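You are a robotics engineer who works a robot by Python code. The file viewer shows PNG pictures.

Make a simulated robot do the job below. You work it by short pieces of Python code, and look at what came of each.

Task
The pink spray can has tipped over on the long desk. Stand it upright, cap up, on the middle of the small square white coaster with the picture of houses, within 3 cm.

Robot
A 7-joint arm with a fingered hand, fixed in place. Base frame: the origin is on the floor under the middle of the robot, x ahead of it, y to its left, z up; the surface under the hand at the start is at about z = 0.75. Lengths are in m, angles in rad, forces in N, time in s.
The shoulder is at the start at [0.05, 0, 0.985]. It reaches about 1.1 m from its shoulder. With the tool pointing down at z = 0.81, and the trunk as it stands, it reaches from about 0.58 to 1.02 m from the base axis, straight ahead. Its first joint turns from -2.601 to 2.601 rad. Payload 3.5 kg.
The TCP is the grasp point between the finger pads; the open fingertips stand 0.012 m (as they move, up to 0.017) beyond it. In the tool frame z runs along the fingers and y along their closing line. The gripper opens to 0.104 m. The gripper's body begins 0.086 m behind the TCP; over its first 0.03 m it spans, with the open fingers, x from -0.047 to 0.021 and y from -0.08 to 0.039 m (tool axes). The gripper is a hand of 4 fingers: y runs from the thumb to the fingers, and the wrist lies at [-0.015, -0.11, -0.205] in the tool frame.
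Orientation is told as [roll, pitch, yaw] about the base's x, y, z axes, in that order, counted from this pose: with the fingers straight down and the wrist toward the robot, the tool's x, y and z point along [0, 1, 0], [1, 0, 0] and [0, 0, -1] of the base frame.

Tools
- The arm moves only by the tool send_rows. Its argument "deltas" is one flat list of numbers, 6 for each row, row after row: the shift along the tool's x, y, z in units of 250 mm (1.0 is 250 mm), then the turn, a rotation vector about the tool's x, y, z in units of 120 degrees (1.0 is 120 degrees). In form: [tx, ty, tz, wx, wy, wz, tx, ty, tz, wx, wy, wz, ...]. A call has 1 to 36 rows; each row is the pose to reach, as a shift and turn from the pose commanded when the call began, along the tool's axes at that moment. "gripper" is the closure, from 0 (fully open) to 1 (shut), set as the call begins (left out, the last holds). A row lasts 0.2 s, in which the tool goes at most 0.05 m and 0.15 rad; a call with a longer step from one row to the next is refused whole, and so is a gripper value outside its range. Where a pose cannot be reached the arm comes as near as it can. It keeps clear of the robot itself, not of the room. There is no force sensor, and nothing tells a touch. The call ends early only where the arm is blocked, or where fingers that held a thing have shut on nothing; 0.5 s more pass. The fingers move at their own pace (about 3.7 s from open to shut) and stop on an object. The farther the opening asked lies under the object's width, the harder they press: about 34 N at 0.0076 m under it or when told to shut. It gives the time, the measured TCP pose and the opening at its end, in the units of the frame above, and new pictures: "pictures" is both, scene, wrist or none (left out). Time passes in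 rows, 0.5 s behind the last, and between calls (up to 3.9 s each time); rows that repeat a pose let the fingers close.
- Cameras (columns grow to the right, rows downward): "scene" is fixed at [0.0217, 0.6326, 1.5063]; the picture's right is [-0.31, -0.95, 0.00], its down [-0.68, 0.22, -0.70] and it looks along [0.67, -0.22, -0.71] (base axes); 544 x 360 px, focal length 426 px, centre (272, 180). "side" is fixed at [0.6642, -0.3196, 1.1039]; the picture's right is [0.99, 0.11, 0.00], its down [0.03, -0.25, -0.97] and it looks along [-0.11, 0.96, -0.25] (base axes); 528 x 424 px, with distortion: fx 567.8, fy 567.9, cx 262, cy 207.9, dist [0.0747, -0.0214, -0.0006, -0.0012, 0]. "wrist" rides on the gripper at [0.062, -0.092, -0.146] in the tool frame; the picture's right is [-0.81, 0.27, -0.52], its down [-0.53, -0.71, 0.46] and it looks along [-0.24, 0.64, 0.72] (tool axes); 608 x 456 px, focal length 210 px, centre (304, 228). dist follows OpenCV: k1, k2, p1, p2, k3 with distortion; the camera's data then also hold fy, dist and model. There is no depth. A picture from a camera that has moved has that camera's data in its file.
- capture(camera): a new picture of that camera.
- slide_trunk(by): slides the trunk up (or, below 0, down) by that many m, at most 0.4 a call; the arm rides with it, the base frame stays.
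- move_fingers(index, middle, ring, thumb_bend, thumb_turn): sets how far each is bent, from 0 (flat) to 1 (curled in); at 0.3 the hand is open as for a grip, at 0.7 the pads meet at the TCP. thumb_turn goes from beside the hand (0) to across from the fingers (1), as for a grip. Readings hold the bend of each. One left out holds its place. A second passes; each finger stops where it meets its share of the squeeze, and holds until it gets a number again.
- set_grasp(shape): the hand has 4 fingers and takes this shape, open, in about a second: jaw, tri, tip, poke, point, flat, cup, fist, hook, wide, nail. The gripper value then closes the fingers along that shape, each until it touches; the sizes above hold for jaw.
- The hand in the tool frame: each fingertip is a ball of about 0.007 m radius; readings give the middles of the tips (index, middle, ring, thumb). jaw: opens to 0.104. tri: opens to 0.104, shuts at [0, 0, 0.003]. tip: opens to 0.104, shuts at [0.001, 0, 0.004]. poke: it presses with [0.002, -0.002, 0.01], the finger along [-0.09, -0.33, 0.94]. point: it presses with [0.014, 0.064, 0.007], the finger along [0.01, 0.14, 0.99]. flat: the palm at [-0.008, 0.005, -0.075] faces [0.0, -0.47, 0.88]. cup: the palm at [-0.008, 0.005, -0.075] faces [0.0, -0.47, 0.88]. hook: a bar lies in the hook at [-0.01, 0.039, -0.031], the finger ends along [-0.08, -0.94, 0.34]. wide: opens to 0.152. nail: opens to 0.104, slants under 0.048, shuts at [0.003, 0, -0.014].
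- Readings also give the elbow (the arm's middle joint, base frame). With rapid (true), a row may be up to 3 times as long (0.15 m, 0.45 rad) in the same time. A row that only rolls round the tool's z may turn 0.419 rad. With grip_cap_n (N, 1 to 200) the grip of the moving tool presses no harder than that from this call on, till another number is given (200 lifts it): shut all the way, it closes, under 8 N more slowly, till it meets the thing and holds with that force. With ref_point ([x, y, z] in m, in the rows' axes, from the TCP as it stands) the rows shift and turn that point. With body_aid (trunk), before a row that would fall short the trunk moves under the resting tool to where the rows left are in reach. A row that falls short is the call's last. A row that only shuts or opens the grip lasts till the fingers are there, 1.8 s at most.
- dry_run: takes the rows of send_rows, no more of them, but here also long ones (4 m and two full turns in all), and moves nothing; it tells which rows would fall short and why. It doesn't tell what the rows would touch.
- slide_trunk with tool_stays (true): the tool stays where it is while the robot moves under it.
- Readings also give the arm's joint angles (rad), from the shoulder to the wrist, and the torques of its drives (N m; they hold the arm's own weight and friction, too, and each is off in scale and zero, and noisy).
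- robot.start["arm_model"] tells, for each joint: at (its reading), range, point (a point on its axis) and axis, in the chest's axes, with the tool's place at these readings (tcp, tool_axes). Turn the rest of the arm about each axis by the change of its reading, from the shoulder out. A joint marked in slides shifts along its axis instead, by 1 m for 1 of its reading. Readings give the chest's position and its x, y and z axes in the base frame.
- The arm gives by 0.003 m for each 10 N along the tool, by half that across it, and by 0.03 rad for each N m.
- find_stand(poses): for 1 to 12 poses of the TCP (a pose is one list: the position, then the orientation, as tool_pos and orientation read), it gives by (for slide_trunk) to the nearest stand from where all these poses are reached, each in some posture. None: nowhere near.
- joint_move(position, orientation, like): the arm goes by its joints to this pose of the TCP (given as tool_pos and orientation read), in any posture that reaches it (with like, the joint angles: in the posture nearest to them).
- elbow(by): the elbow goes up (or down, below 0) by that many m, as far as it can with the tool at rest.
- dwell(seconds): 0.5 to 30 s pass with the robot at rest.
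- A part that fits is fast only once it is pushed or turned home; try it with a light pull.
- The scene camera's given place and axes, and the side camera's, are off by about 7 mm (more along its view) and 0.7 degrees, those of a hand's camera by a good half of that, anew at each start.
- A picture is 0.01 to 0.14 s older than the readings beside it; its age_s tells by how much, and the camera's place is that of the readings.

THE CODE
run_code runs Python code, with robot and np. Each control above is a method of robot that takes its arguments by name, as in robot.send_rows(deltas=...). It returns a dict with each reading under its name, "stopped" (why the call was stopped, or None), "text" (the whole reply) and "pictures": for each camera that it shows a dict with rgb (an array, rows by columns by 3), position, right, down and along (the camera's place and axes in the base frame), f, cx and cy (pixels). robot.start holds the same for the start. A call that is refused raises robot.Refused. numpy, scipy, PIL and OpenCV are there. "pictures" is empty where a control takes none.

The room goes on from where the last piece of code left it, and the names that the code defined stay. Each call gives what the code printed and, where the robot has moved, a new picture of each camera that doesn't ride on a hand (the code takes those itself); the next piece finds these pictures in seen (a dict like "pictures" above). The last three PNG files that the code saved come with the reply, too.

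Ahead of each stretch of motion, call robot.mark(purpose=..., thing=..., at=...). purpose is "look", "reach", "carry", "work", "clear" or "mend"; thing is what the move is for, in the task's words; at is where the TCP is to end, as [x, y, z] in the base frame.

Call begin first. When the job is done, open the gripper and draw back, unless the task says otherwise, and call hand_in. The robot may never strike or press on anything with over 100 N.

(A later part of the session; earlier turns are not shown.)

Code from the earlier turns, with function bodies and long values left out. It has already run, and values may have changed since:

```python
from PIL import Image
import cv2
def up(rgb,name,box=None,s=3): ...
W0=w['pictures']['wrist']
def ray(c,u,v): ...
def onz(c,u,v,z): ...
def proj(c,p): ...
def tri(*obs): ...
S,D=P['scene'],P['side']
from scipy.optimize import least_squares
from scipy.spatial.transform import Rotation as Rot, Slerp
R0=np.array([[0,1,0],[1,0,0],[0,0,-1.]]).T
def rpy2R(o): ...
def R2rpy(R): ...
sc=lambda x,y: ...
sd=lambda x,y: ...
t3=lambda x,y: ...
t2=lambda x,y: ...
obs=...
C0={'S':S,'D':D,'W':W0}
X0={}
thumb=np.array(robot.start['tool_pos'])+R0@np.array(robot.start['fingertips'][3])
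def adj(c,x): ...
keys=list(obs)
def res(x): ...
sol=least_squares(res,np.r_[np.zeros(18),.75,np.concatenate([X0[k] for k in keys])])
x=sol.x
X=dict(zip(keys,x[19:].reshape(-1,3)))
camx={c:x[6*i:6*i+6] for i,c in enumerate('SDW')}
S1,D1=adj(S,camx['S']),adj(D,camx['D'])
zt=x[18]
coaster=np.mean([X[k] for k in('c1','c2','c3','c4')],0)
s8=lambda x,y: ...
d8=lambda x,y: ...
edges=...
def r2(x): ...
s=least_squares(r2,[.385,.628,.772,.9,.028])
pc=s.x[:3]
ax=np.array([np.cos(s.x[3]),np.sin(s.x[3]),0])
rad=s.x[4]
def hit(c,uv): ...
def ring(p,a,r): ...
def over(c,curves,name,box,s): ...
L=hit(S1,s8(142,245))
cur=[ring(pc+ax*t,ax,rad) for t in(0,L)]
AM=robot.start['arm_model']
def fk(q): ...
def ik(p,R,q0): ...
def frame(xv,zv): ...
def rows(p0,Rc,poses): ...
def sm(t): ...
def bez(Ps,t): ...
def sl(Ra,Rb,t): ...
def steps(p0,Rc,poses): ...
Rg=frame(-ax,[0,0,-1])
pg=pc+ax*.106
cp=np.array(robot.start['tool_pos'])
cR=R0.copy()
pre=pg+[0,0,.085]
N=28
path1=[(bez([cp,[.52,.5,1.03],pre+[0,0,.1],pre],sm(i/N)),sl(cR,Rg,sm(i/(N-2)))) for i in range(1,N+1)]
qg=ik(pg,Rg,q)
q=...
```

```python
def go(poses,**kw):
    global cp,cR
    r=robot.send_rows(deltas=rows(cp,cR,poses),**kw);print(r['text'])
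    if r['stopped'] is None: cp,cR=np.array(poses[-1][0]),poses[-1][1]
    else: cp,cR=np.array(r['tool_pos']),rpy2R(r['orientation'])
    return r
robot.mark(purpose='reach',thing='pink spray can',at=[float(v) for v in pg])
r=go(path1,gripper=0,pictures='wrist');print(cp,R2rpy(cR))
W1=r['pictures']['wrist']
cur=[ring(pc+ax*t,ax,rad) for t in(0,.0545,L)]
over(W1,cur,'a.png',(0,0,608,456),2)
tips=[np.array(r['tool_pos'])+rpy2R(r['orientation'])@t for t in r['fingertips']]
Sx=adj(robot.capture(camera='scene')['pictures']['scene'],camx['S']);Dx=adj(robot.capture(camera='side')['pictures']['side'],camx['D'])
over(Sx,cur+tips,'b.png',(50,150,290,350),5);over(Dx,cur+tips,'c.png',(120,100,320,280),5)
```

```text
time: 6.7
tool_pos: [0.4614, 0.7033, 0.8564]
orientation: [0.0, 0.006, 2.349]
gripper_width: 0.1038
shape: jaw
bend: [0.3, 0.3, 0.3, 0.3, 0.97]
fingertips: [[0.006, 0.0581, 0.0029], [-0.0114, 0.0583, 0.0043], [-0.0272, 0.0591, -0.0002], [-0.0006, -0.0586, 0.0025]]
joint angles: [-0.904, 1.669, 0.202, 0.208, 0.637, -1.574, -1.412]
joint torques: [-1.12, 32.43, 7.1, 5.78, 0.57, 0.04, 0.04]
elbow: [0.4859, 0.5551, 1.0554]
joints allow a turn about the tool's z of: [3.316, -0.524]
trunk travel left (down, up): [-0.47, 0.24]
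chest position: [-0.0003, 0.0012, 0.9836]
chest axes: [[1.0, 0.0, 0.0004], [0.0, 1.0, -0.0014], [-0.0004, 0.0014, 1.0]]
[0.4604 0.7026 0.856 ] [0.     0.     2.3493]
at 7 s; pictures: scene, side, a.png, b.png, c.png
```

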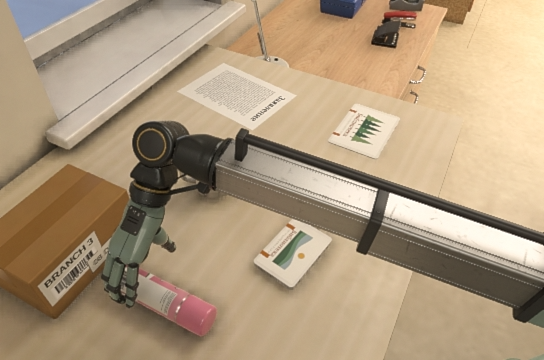

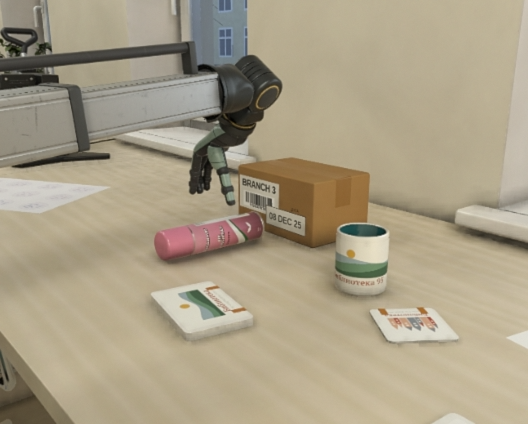

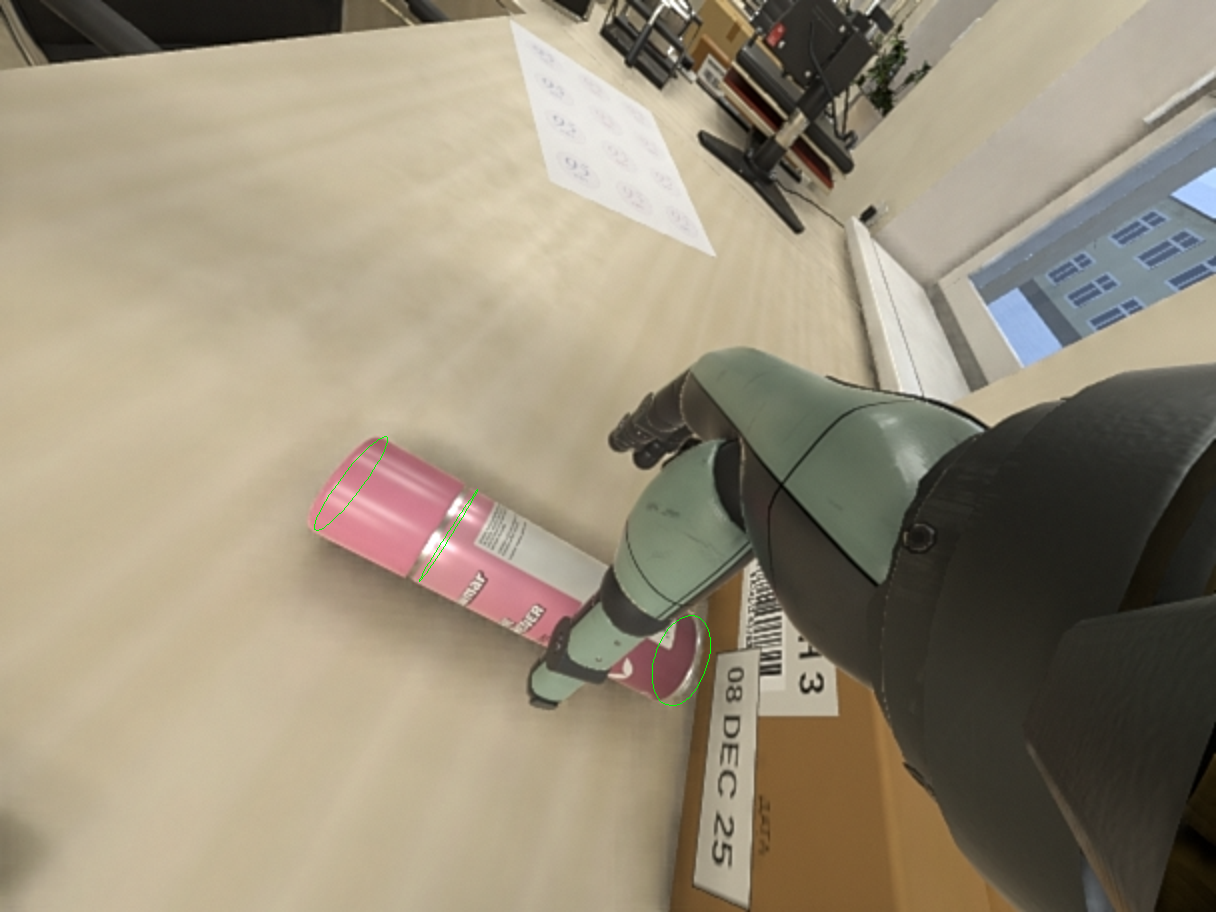

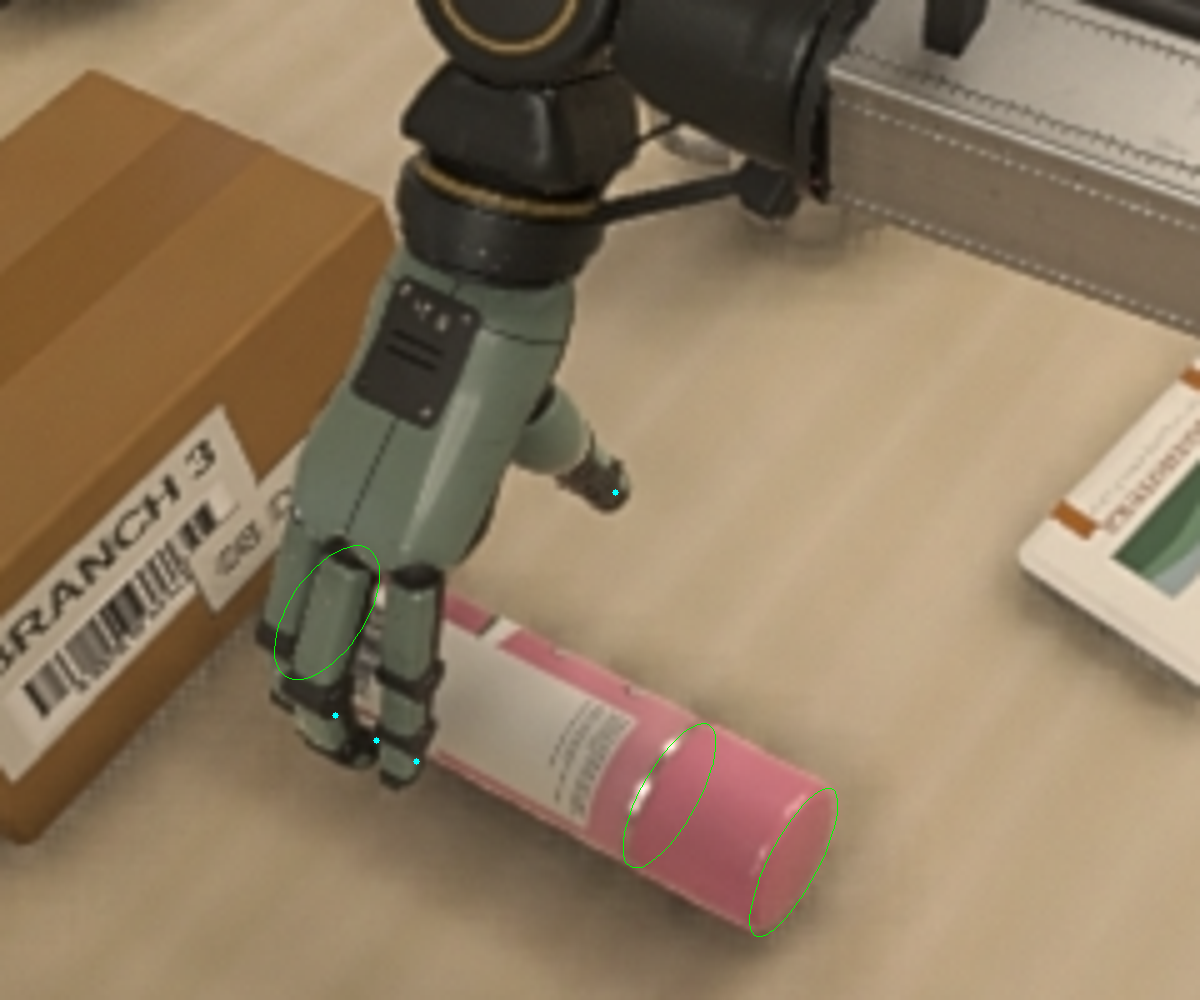

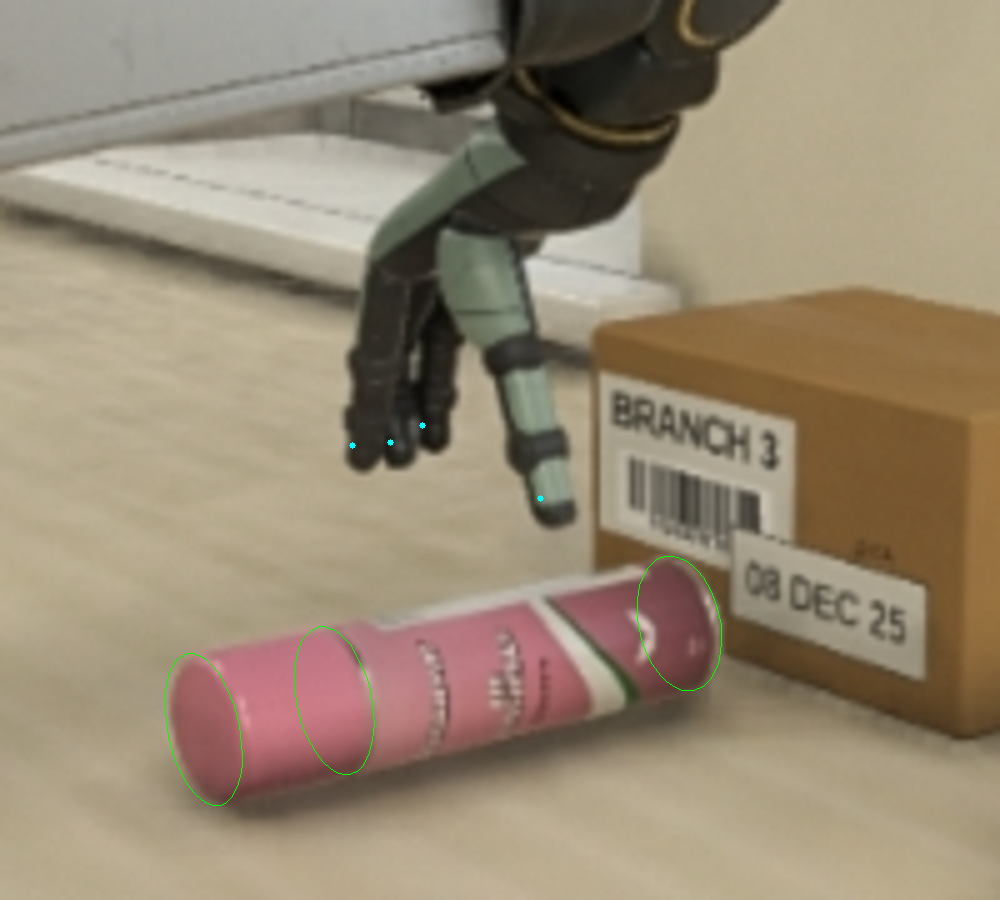

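```python
pg2=pg-.004*ax;pg2[2]=.775
robot.mark(purpose='reach',thing='pink spray can',at=[float(v) for v in pg2])
p0=cp.copy()
r=go([(p0+(pg2-p0)*sm(i/6),Rg) for i in range(1,7)])
if r['stopped'] is None:
    r=go([(pg2,Rg)]*2,gripper=1,pictures='wrist')
    W2=r['pictures']['wrist'];up(W2['rgb'],'a.png',s=2)
    Sx=adj(robot.capture(camera='scene')['pictures']['scene'],camx['S']);c_=robot.capture(camera='side');Dx=adj(c_['pictures']['side'],camx['D']);print(c_['text'])
    over(Sx,cur,'b.png',(50,150,290,350),5);over(Dx,cur,'c.png',(120,100,320,280),5)
```

```text
time: 8.3
tool_pos: [0.4595, 0.6991, 0.7784]
orientation: [0.0, 0.006, 2.347]
gripper_width: 0.1038
shape: jaw
bend: [0.3, 0.3, 0.3, 0.3, 0.97]
fingertips: [[0.006, 0.0581, 0.0029], [-0.0114, 0.0583, 0.0043], [-0.0272, 0.0591, -0.0002], [-0.0006, -0.0586, 0.0025]]
joint angles: [-0.904, 1.571, 0.199, 0.204, 0.639, -1.494, -1.47]
joint torques: [-1.61, 30.76, 2.1, 2.53, 0.47, 0.21, 0.02]
elbow: [0.484, 0.5543, 0.9843]
joints allow a turn about the tool's z of: [3.491, -0.524]
trunk travel left (down, up): [-0.47, 0.24]
chest position: [-0.0003, 0.0013, 0.9836]
chest axes: [[1.0, 0.0, 0.0004], [0.0, 1.0, -0.0014], [-0.0004, 0.0014, 1.0]]
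time: 11.1
tool_pos: [0.4581, 0.6986, 0.7768]
orientation: [0.0, 0.006, 2.349]
gripper_width: 0.0422
shape: jaw
bend: [0.51, 0.51, 0.51, 0.55, 1.0]
fingertips: [[0.0047, 0.0316, 0.0038], [-0.0118, 0.0314, 0.0048], [-0.0273, 0.0315, 0.0003], [0.0011, -0.0322, 0.0031]]
joint angles: [-0.904, 1.569, 0.199, 0.204, 0.639, -1.496, -1.471]
joint torques: [-0.8, 32.79, 2.81, 3.16, 0.75, 0.05, 0.14]
elbow: [0.484, 0.5543, 0.9843]
joints allow a turn about the tool's z of: [3.491, -0.524]
trunk travel left (down, up): [-0.47, 0.24]
chest position: [-0.0003, 0.0014, 0.9836]
chest axes: [[1.0, 0.0, 0.0004], [0.0, 1.0, -0.0015], [-0.0004, 0.0015, 1.0]]
taken
at 11 s; pictures: scene, side, a.png, b.png, c.png
```

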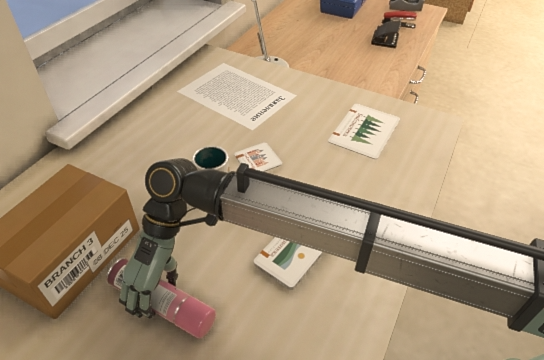

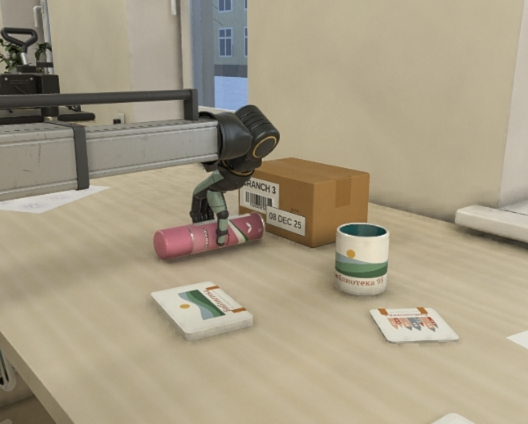

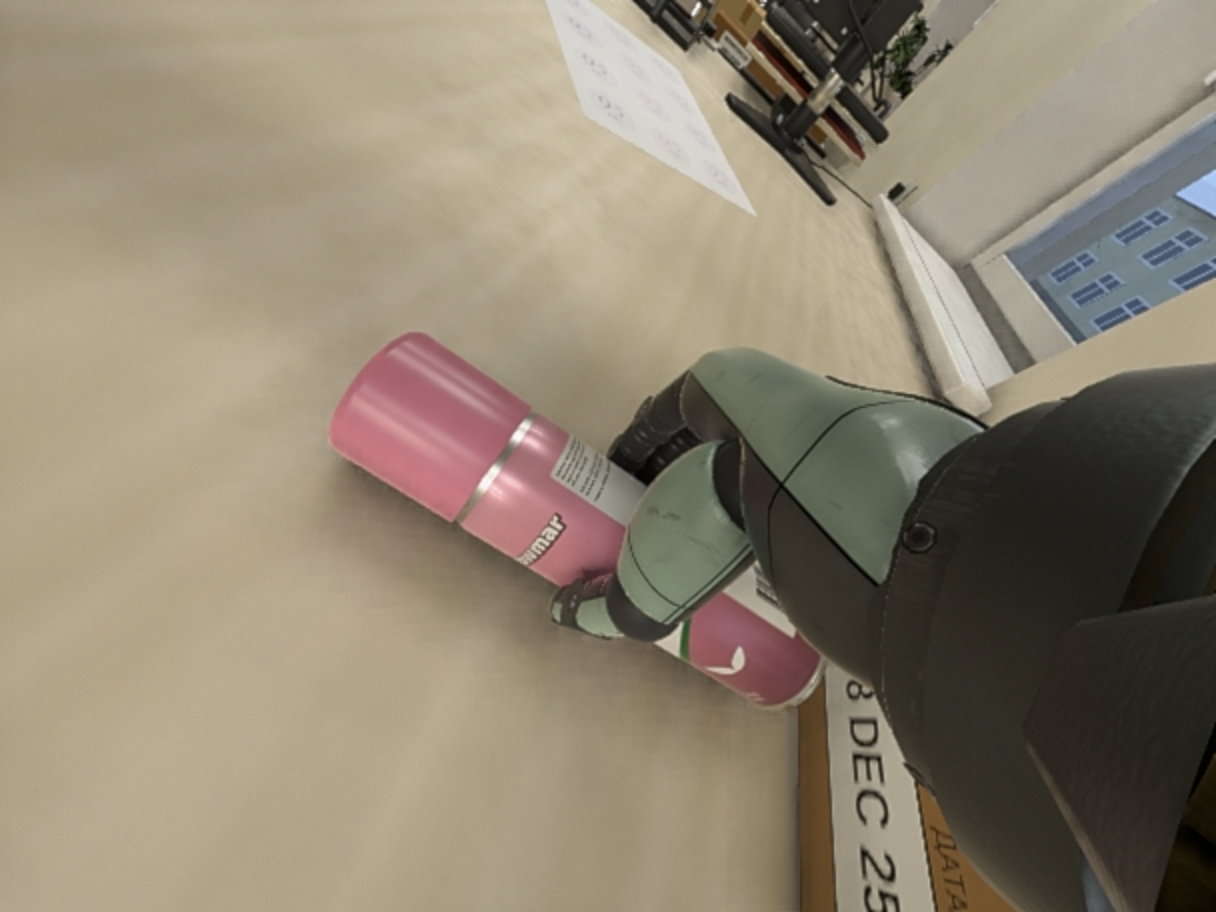

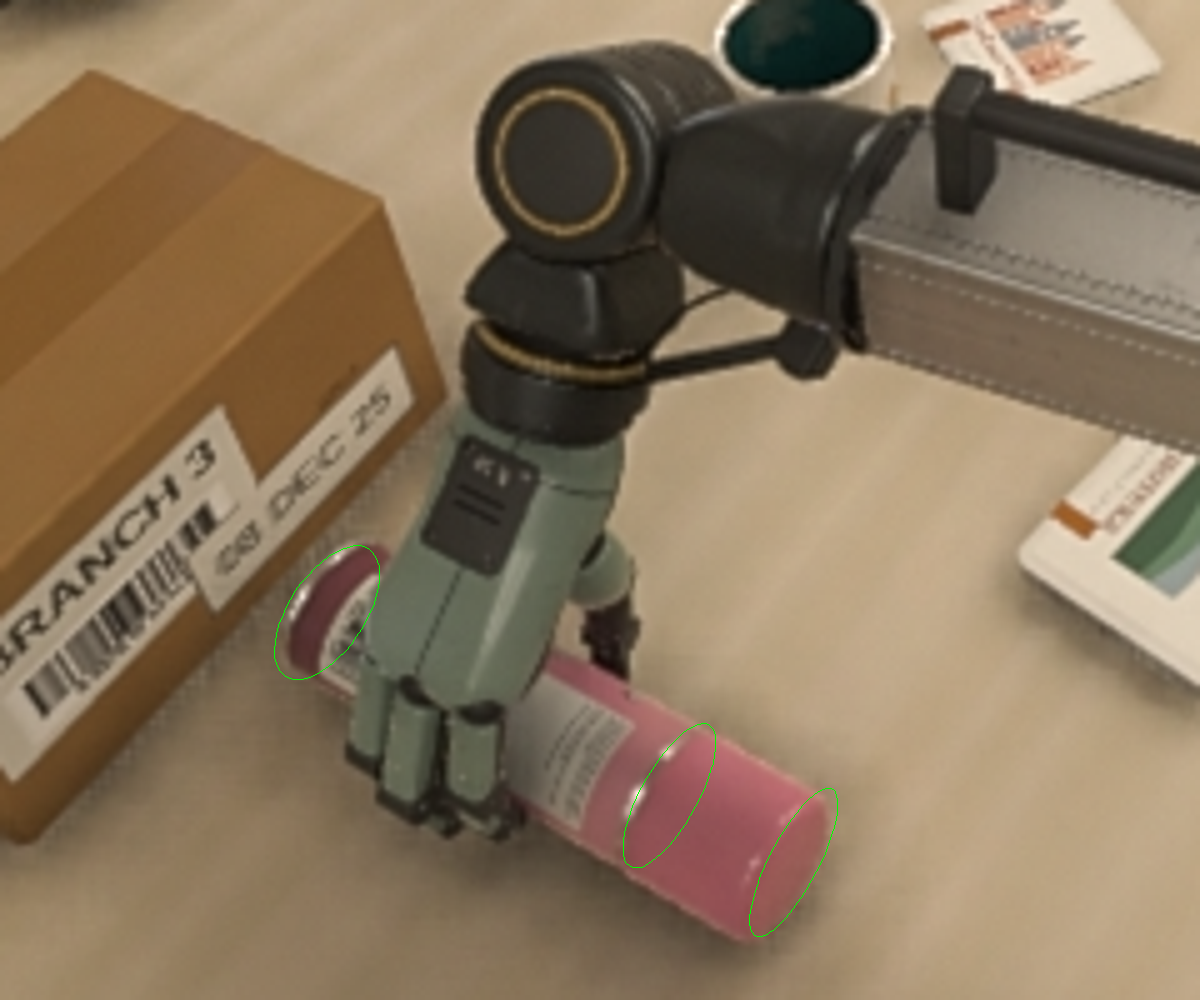

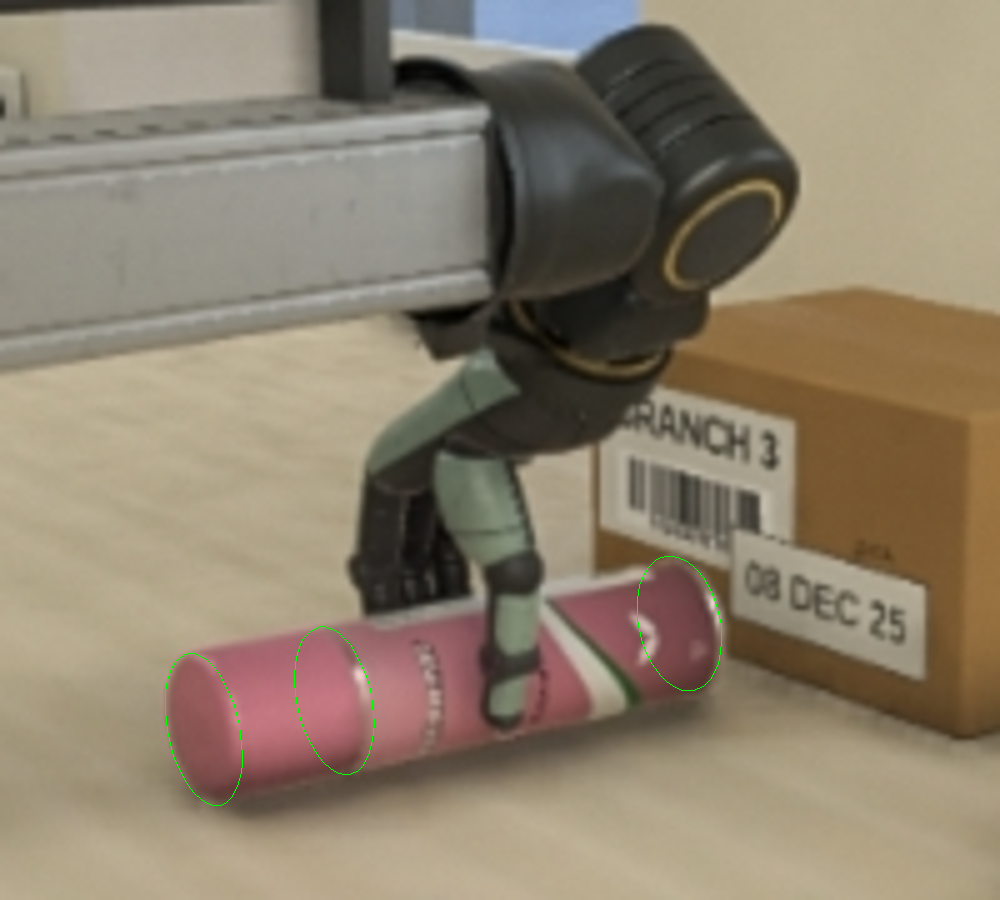

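```python
pp=coaster+[-.003,-.003,.114]
robot.mark(purpose='carry',thing='pink spray can',at=[float(v) for v in pp])
p0=cp.copy()
r=go([(p0+np.array([0,-.004,.05])*sm(i/5),Rg) for i in range(1,6)],pictures='wrist')
W3=r['pictures']['wrist'];up(W3['rgb'],'a.png',s=2)
```

```text
time: 12.5
tool_pos: [0.4592, 0.6963, 0.8258]
orientation: [0.002, 0.006, 2.349]
gripper_width: 0.0424
shape: jaw
bend: [0.51, 0.51, 0.51, 0.55, 1.0]
fingertips: [[0.0047, 0.0316, 0.0038], [-0.0118, 0.0314, 0.0048], [-0.0273, 0.0315, 0.0003], [0.0011, -0.0322, 0.0031]]
joint angles: [-0.901, 1.632, 0.199, 0.202, 0.637, -1.546, -1.435]
joint torques: [-1.6, 34.11, 5.63, 5.15, 0.93, 0.05, 0.11]
elbow: [0.4848, 0.5503, 1.0278]
joints allow a turn about the tool's z of: [3.316, -0.698]
trunk travel left (down, up): [-0.47, 0.24]
chest position: [-0.0002, 0.0014, 0.9836]
chest axes: [[1.0, 0.0, 0.0003], [0.0, 1.0, -0.0016], [-0.0003, 0.0016, 1.0]]
at 13 s; pictures: scene, side, a.png
```

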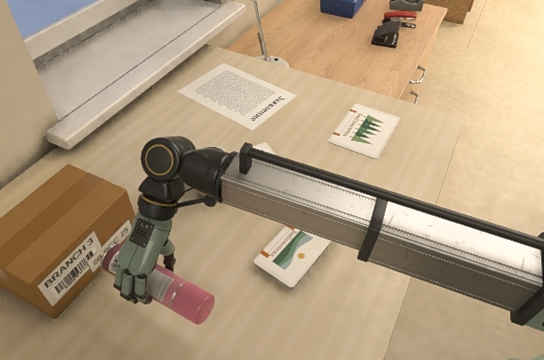

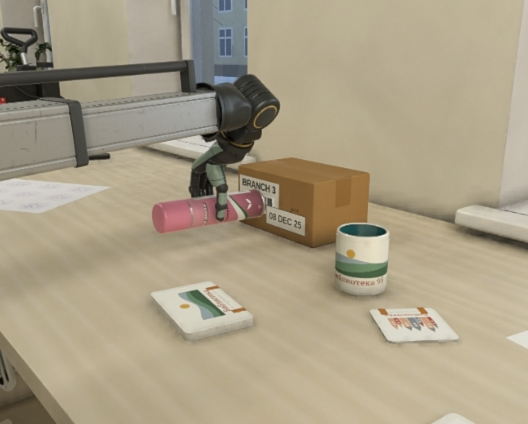

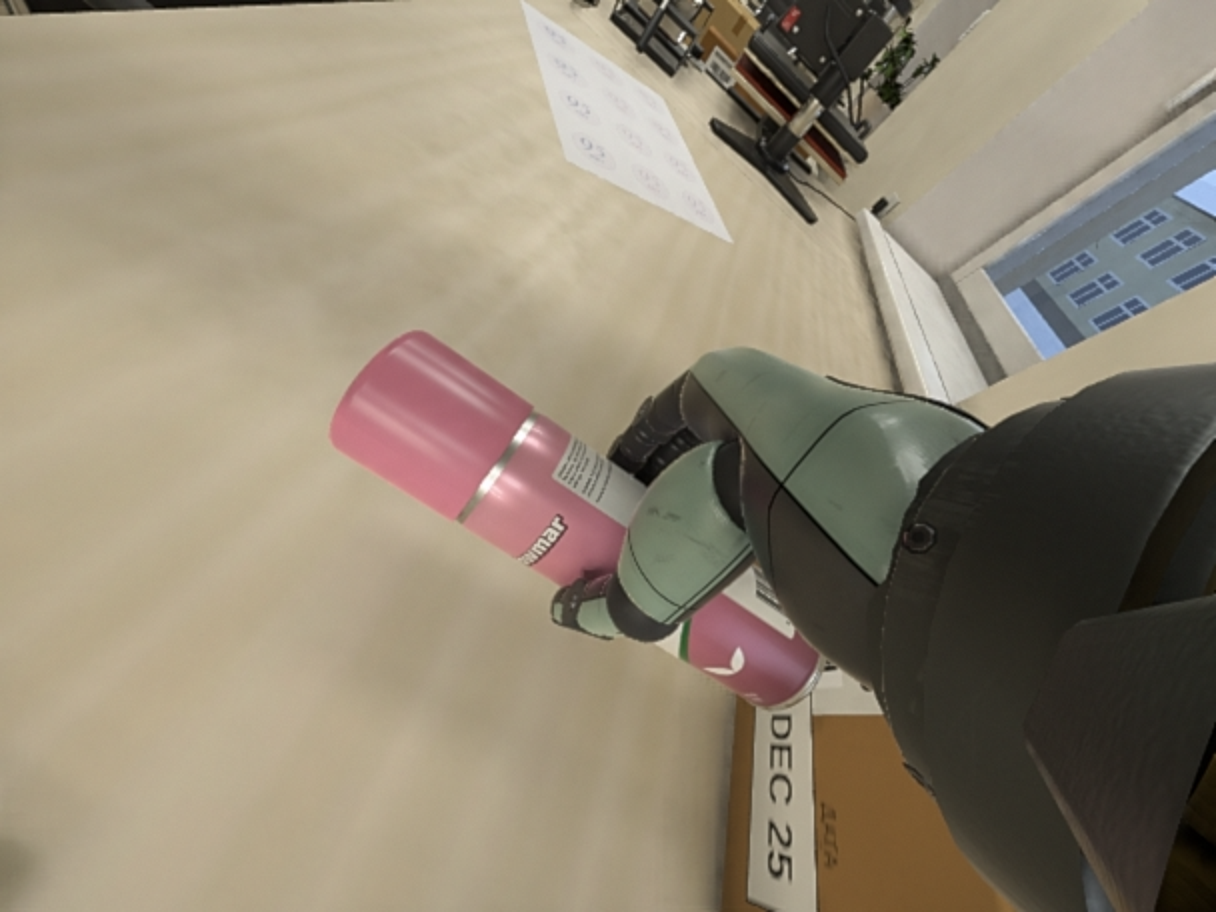

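```python
phi=np.radians(85);Rp=frame([0,0,1],[np.cos(phi),np.sin(phi),0])
N=28;p0=cp.copy()
path2=[(bez([p0,p0+[0,-.07,.13],[.58,.33,.99],pp+[-.01,-.02,.09],pp+[0,0,.025]],sm(i/N)),sl(Rg,Rp,sm(i/(N-3)))) for i in range(1,N+1)]
print(steps(cp,cR,path2))
gap=min(np.linalg.norm((p+t*R[:,0])[:2]-X['mug'][:2])-.07 for p,R in path2 for t in(-.115,0,.1));print('mug gap',gap,'lowest',min((p-.115*R[:,0])[2] for p,R in path2[:20]))
d=robot.dry_run(deltas=rows(cp,cR,path2))['text'];print(d)
if 'every row' in d and gap>.02:
    r=go(path2,pictures='wrist')
    W4=r['pictures']['wrist'];up(W4['rgb'],'a.png',s=2)
    Sx=adj(robot.capture(camera='scene')['pictures']['scene'],camx['S']);Dx=adj(robot.capture(camera='side')['pictures']['side'],camx['D'])
    pm=np.array(r['tool_pos']);Rm=rpy2R(r['orientation'])
    cur=[ring(pm+Rm[:,0]*t,Rm[:,0],rad) for t in(-.112,.106)]+[coaster]
    over(Sx,cur,'b.png',(190,30,350,190),6);over(Dx,cur,'c.png',(320,140,520,370),5)
```

```text
(np.float64(0.03582809694200171), 0.15881578896891457)
mug gap 0.024619686107559713 lowest 0.8189179933693597
every row is in reach
fingertips at the last pose, as now bent (base frame): [[0.829, 0.414, 0.894], [0.829, 0.414, 0.877], [0.829, 0.41, 0.862], [0.765, 0.419, 0.89]]
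Traceback (most recent call last):
  File "code9", line 9, in <module>
    r=go(path2,pictures='wrist')
  File "code6", line 4, in go
    r=robot.send_rows(deltas=rows(cp,cR,poses),**kw);print(r['text'])
Refused: row 11 steps farther than a row can; nothing moved
at 13 s; pictures: scene, side
```

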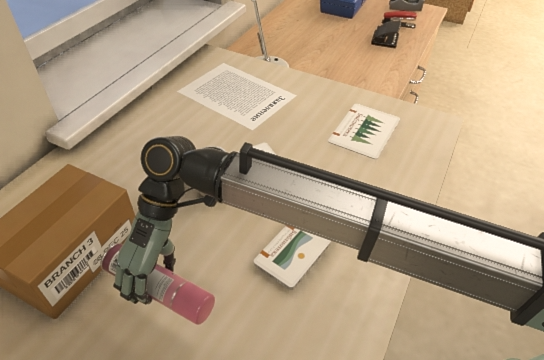

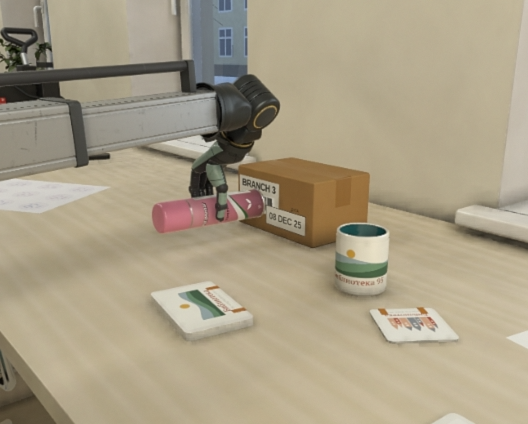

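```python
N=33;p0=cp.copy()
path2=[(bez([p0,p0+[0,-.07,.13],[.58,.32,.99],pp+[-.01,-.02,.09],pp+[0,0,.025]],sm(i/N)),sl(Rg,Rp,sm(i/(N-3)))) for i in range(1,N+1)]
print(steps(cp,cR,path2))
robot.mark(purpose='carry',thing='pink spray can',at=[float(v) for v in pp])
r=go(path2,pictures='wrist')
W4=r['pictures']['wrist'];up(W4['rgb'],'a.png',s=2)
Sx=adj(robot.capture(camera='scene')['pictures']['scene'],camx['S']);Dx=adj(robot.capture(camera='side')['pictures']['side'],camx['D'])
pm=np.array(r['tool_pos']);Rm=rpy2R(r['orientation']);print(cp,Rm)
cur=[ring(pm+Rm[:,0]*t,Rm[:,0],rad) for t in(-.112,.106)]+[coaster]
over(Sx,cur,'b.png',(190,30,350,190),6);over(Dx,cur,'c.png',(320,140,520,370),5)
```

```text
(np.float64(0.030663672291488753), 0.132220939766701)
time: 19.4
tool_pos: [0.7943, 0.4123, 0.9006]
orientation: [1.533, -0.014, -0.088]
gripper_width: 0.0274
shape: jaw
bend: [0.7, 0.7, 0.62, 0.59, 0.97]
fingertips: [[0.0056, 0.0119, 0.0008], [-0.0097, 0.0117, 0.0001], [-0.0272, 0.0189, -0.0004], [0.0068, -0.0109, -0.0022]]
joint angles: [-0.337, 1.426, 0.129, 0.134, 1.784, -0.513, -0.288]
joint torques: [-2.92, -9.52, -1.17, 1.12, -3.68, 0.66, -0.1]
elbow: [0.5783, 0.1848, 0.9039]
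joints allow a turn about the tool's z of: [2.967, -2.793]
trunk travel left (down, up): [-0.47, 0.24]
chest position: [-0.0014, -0.001, 0.9831]
chest axes: [[1.0, 0.0001, 0.0026], [-0.0001, 1.0, 0.0005], [-0.0026, -0.0005, 1.0]]
[0.7957 0.4133 0.888 ] [[-0.0106  0.996   0.0884]
 [ 0.0389 -0.0879  0.9954]
 [ 0.9992  0.014  -0.0378]]
at 19 s; pictures: scene, side, a.png, b.png, c.png
```

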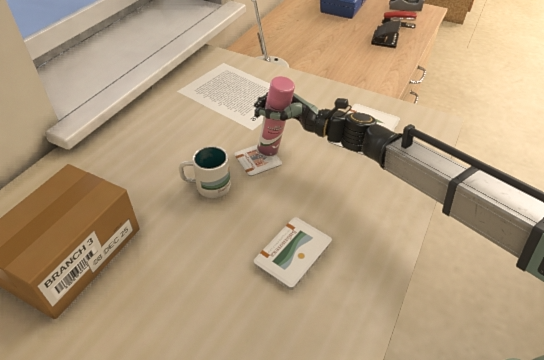

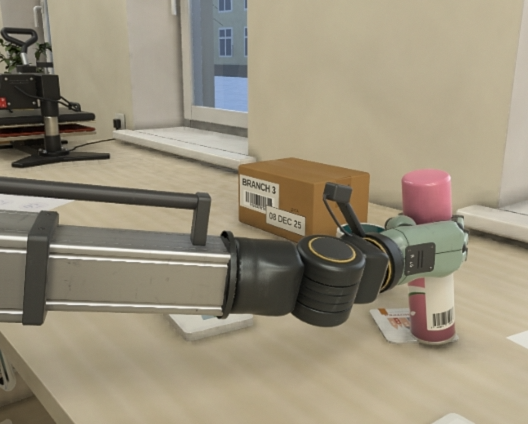

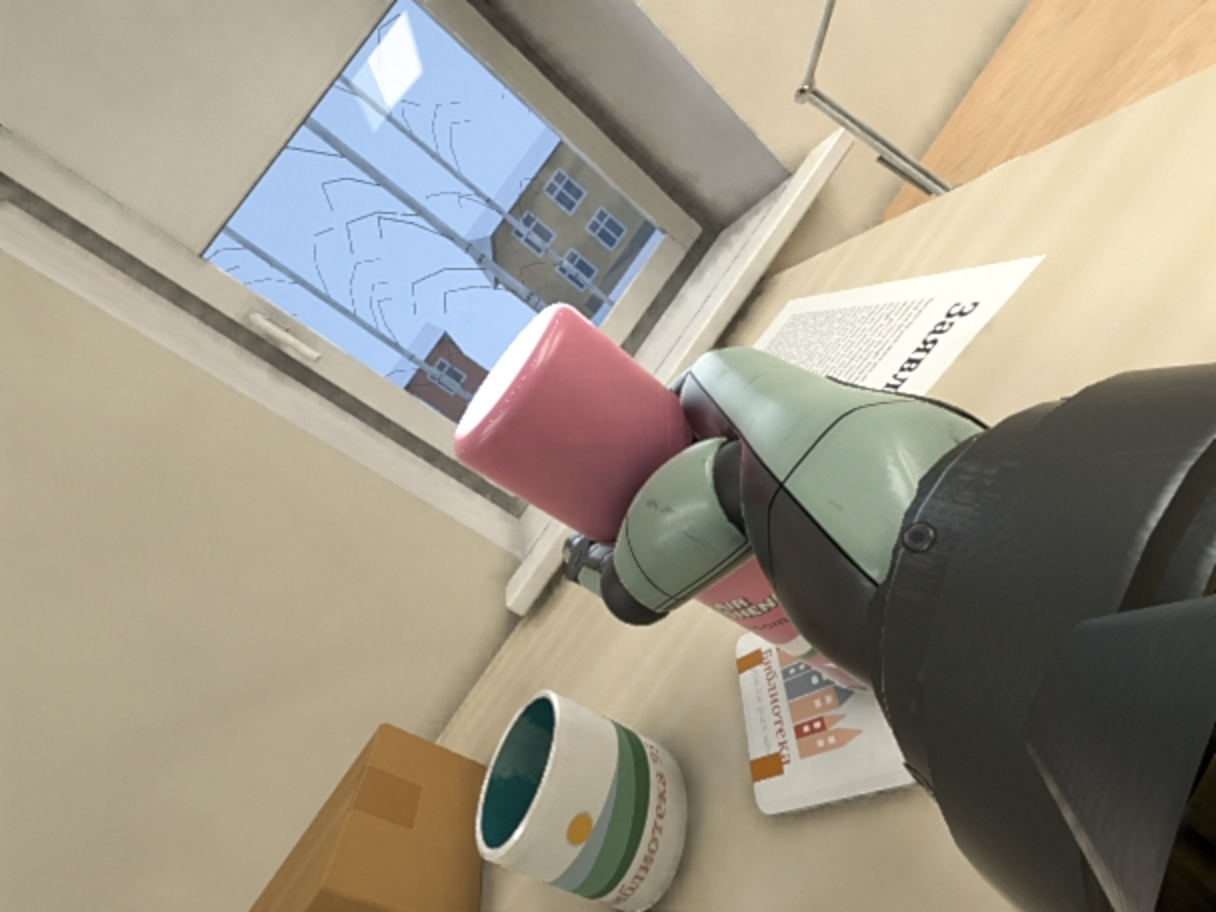

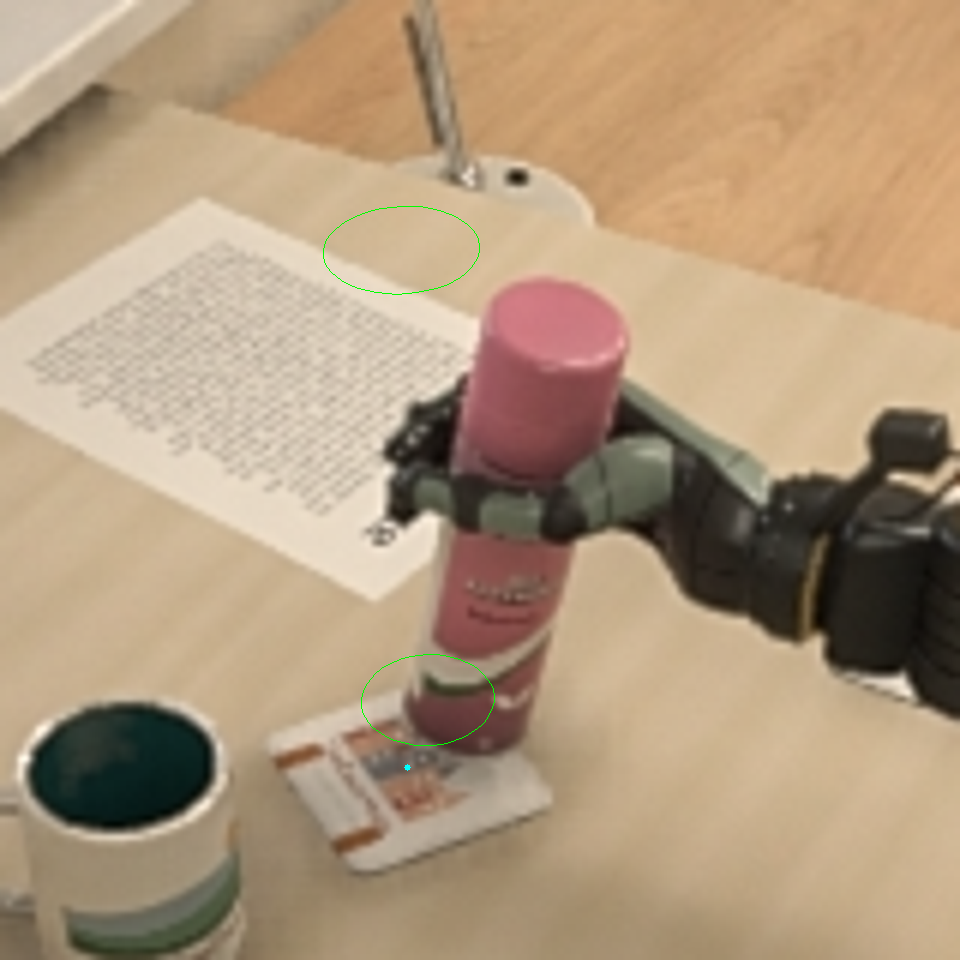

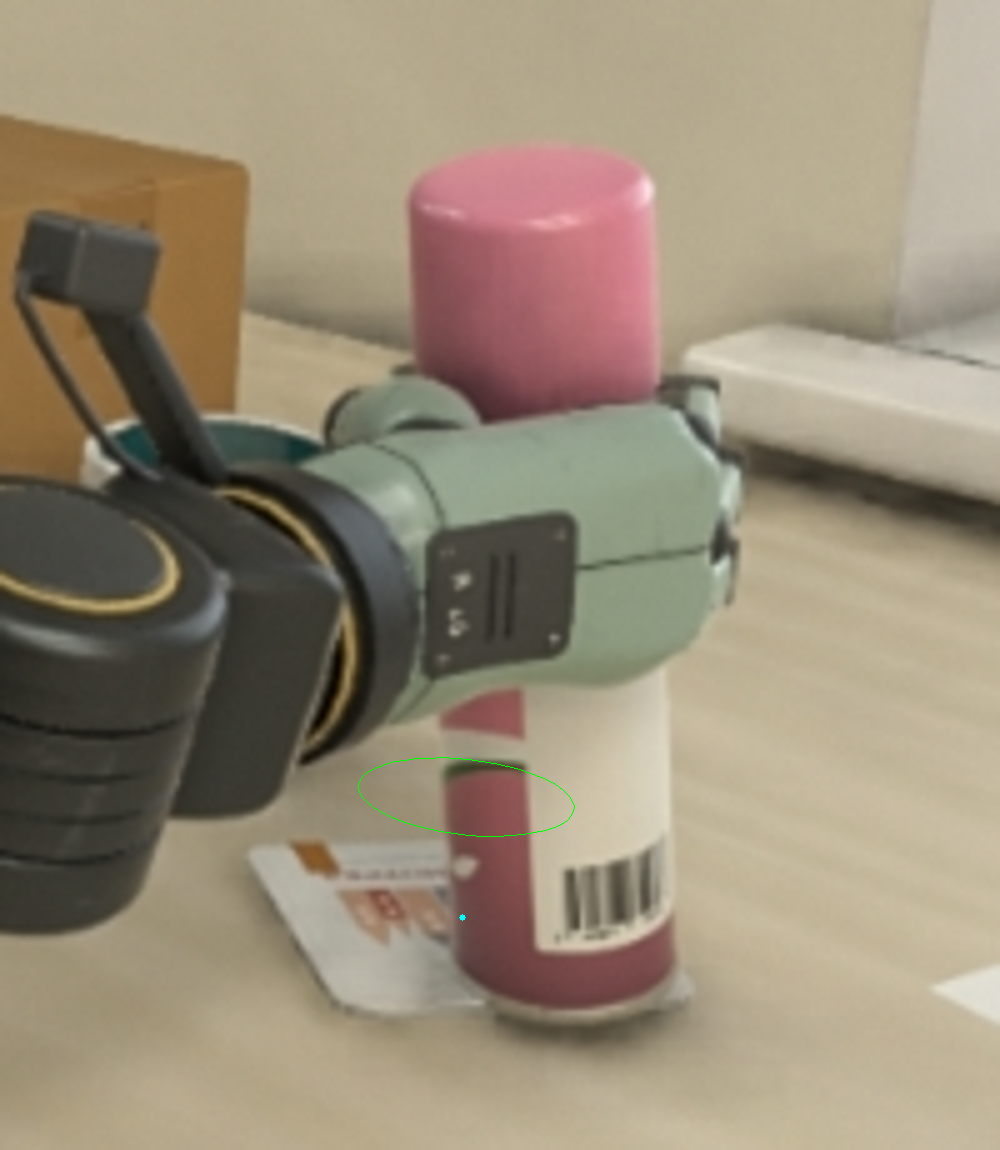

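```python
def fitcan(edges,ends,x0):
    # x: top centre (3), tilt (2)
    def f(x):
        p=x[:3];a=np.array([x[3],x[4],1.]);a/=np.linalg.norm(a);r=[]
        for c,uv in edges:
            o,d=ray(c,*uv);n=np.cross(d,a);n/=np.linalg.norm(n);r.append(abs((o-p)@n)-x[5])
        for c,uv in ends:
            o,d=ray(c,*uv);r+=list(.5*np.cross(p-o,d))
        return r
    s=least_squares(f,x0);a=np.array([s.x[3],s.x[4],1.]);a/=np.linalg.norm(a)
    print('top',s.x[:3],'axis',a,'r',s.x[5],'foot',s.x[:3]-a*.218,'res',np.abs(s.fun).max());return s.x[:3],a
s6=lambda x,y:(190+x/6,30+y/6);d5=lambda x,y:(320+x/5,140+y/5)
E=[(Sx,s6(*p)) for p in[(478,335),(455,450),(438,555),(410,695),(627,350),(611,425),(574,560),(529,720)]]+[(Dx,d5(*p)) for p in[(408,210),(417,360),(441,720),(455,950),(655,200),(660,370),(668,680),(677,950)]]
top,a=fitcan(E,[(Sx,s6(556,322)),(Dx,d5(532,183))],[.8,.36,.96,0,0,.028])
print('in tool: foot',Rm.T@(top-a*.218-pm),'axis',Rm.T@a)
cur=[ring(top-a*t,a,rad) for t in(0,.0545,.218)]+[coaster]+[np.array([X[k] for k in('c1','c2','c3','c4','c1')])]+[pm+Rm@t for t in r['fingertips']]
over(Sx,cur,'b.png',(190,30,350,190),6);over(Dx,cur,'c.png',(320,140,520,370),5);over(W4,cur,'a.png',(0,0,608,456),2)
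```

```text
top [0.7898 0.3576 0.9675] axis [-0.1376 -0.1138  0.9839] r 0.027646027189280355 foot [0.8197 0.3824 0.753 ] res 0.001447846889870829
in tool: foot [-0.1489  0.0259 -0.0219] axis [ 0.9802 -0.1133 -0.1626]
at 19 s; pictures: b.png, c.png, a.png
```

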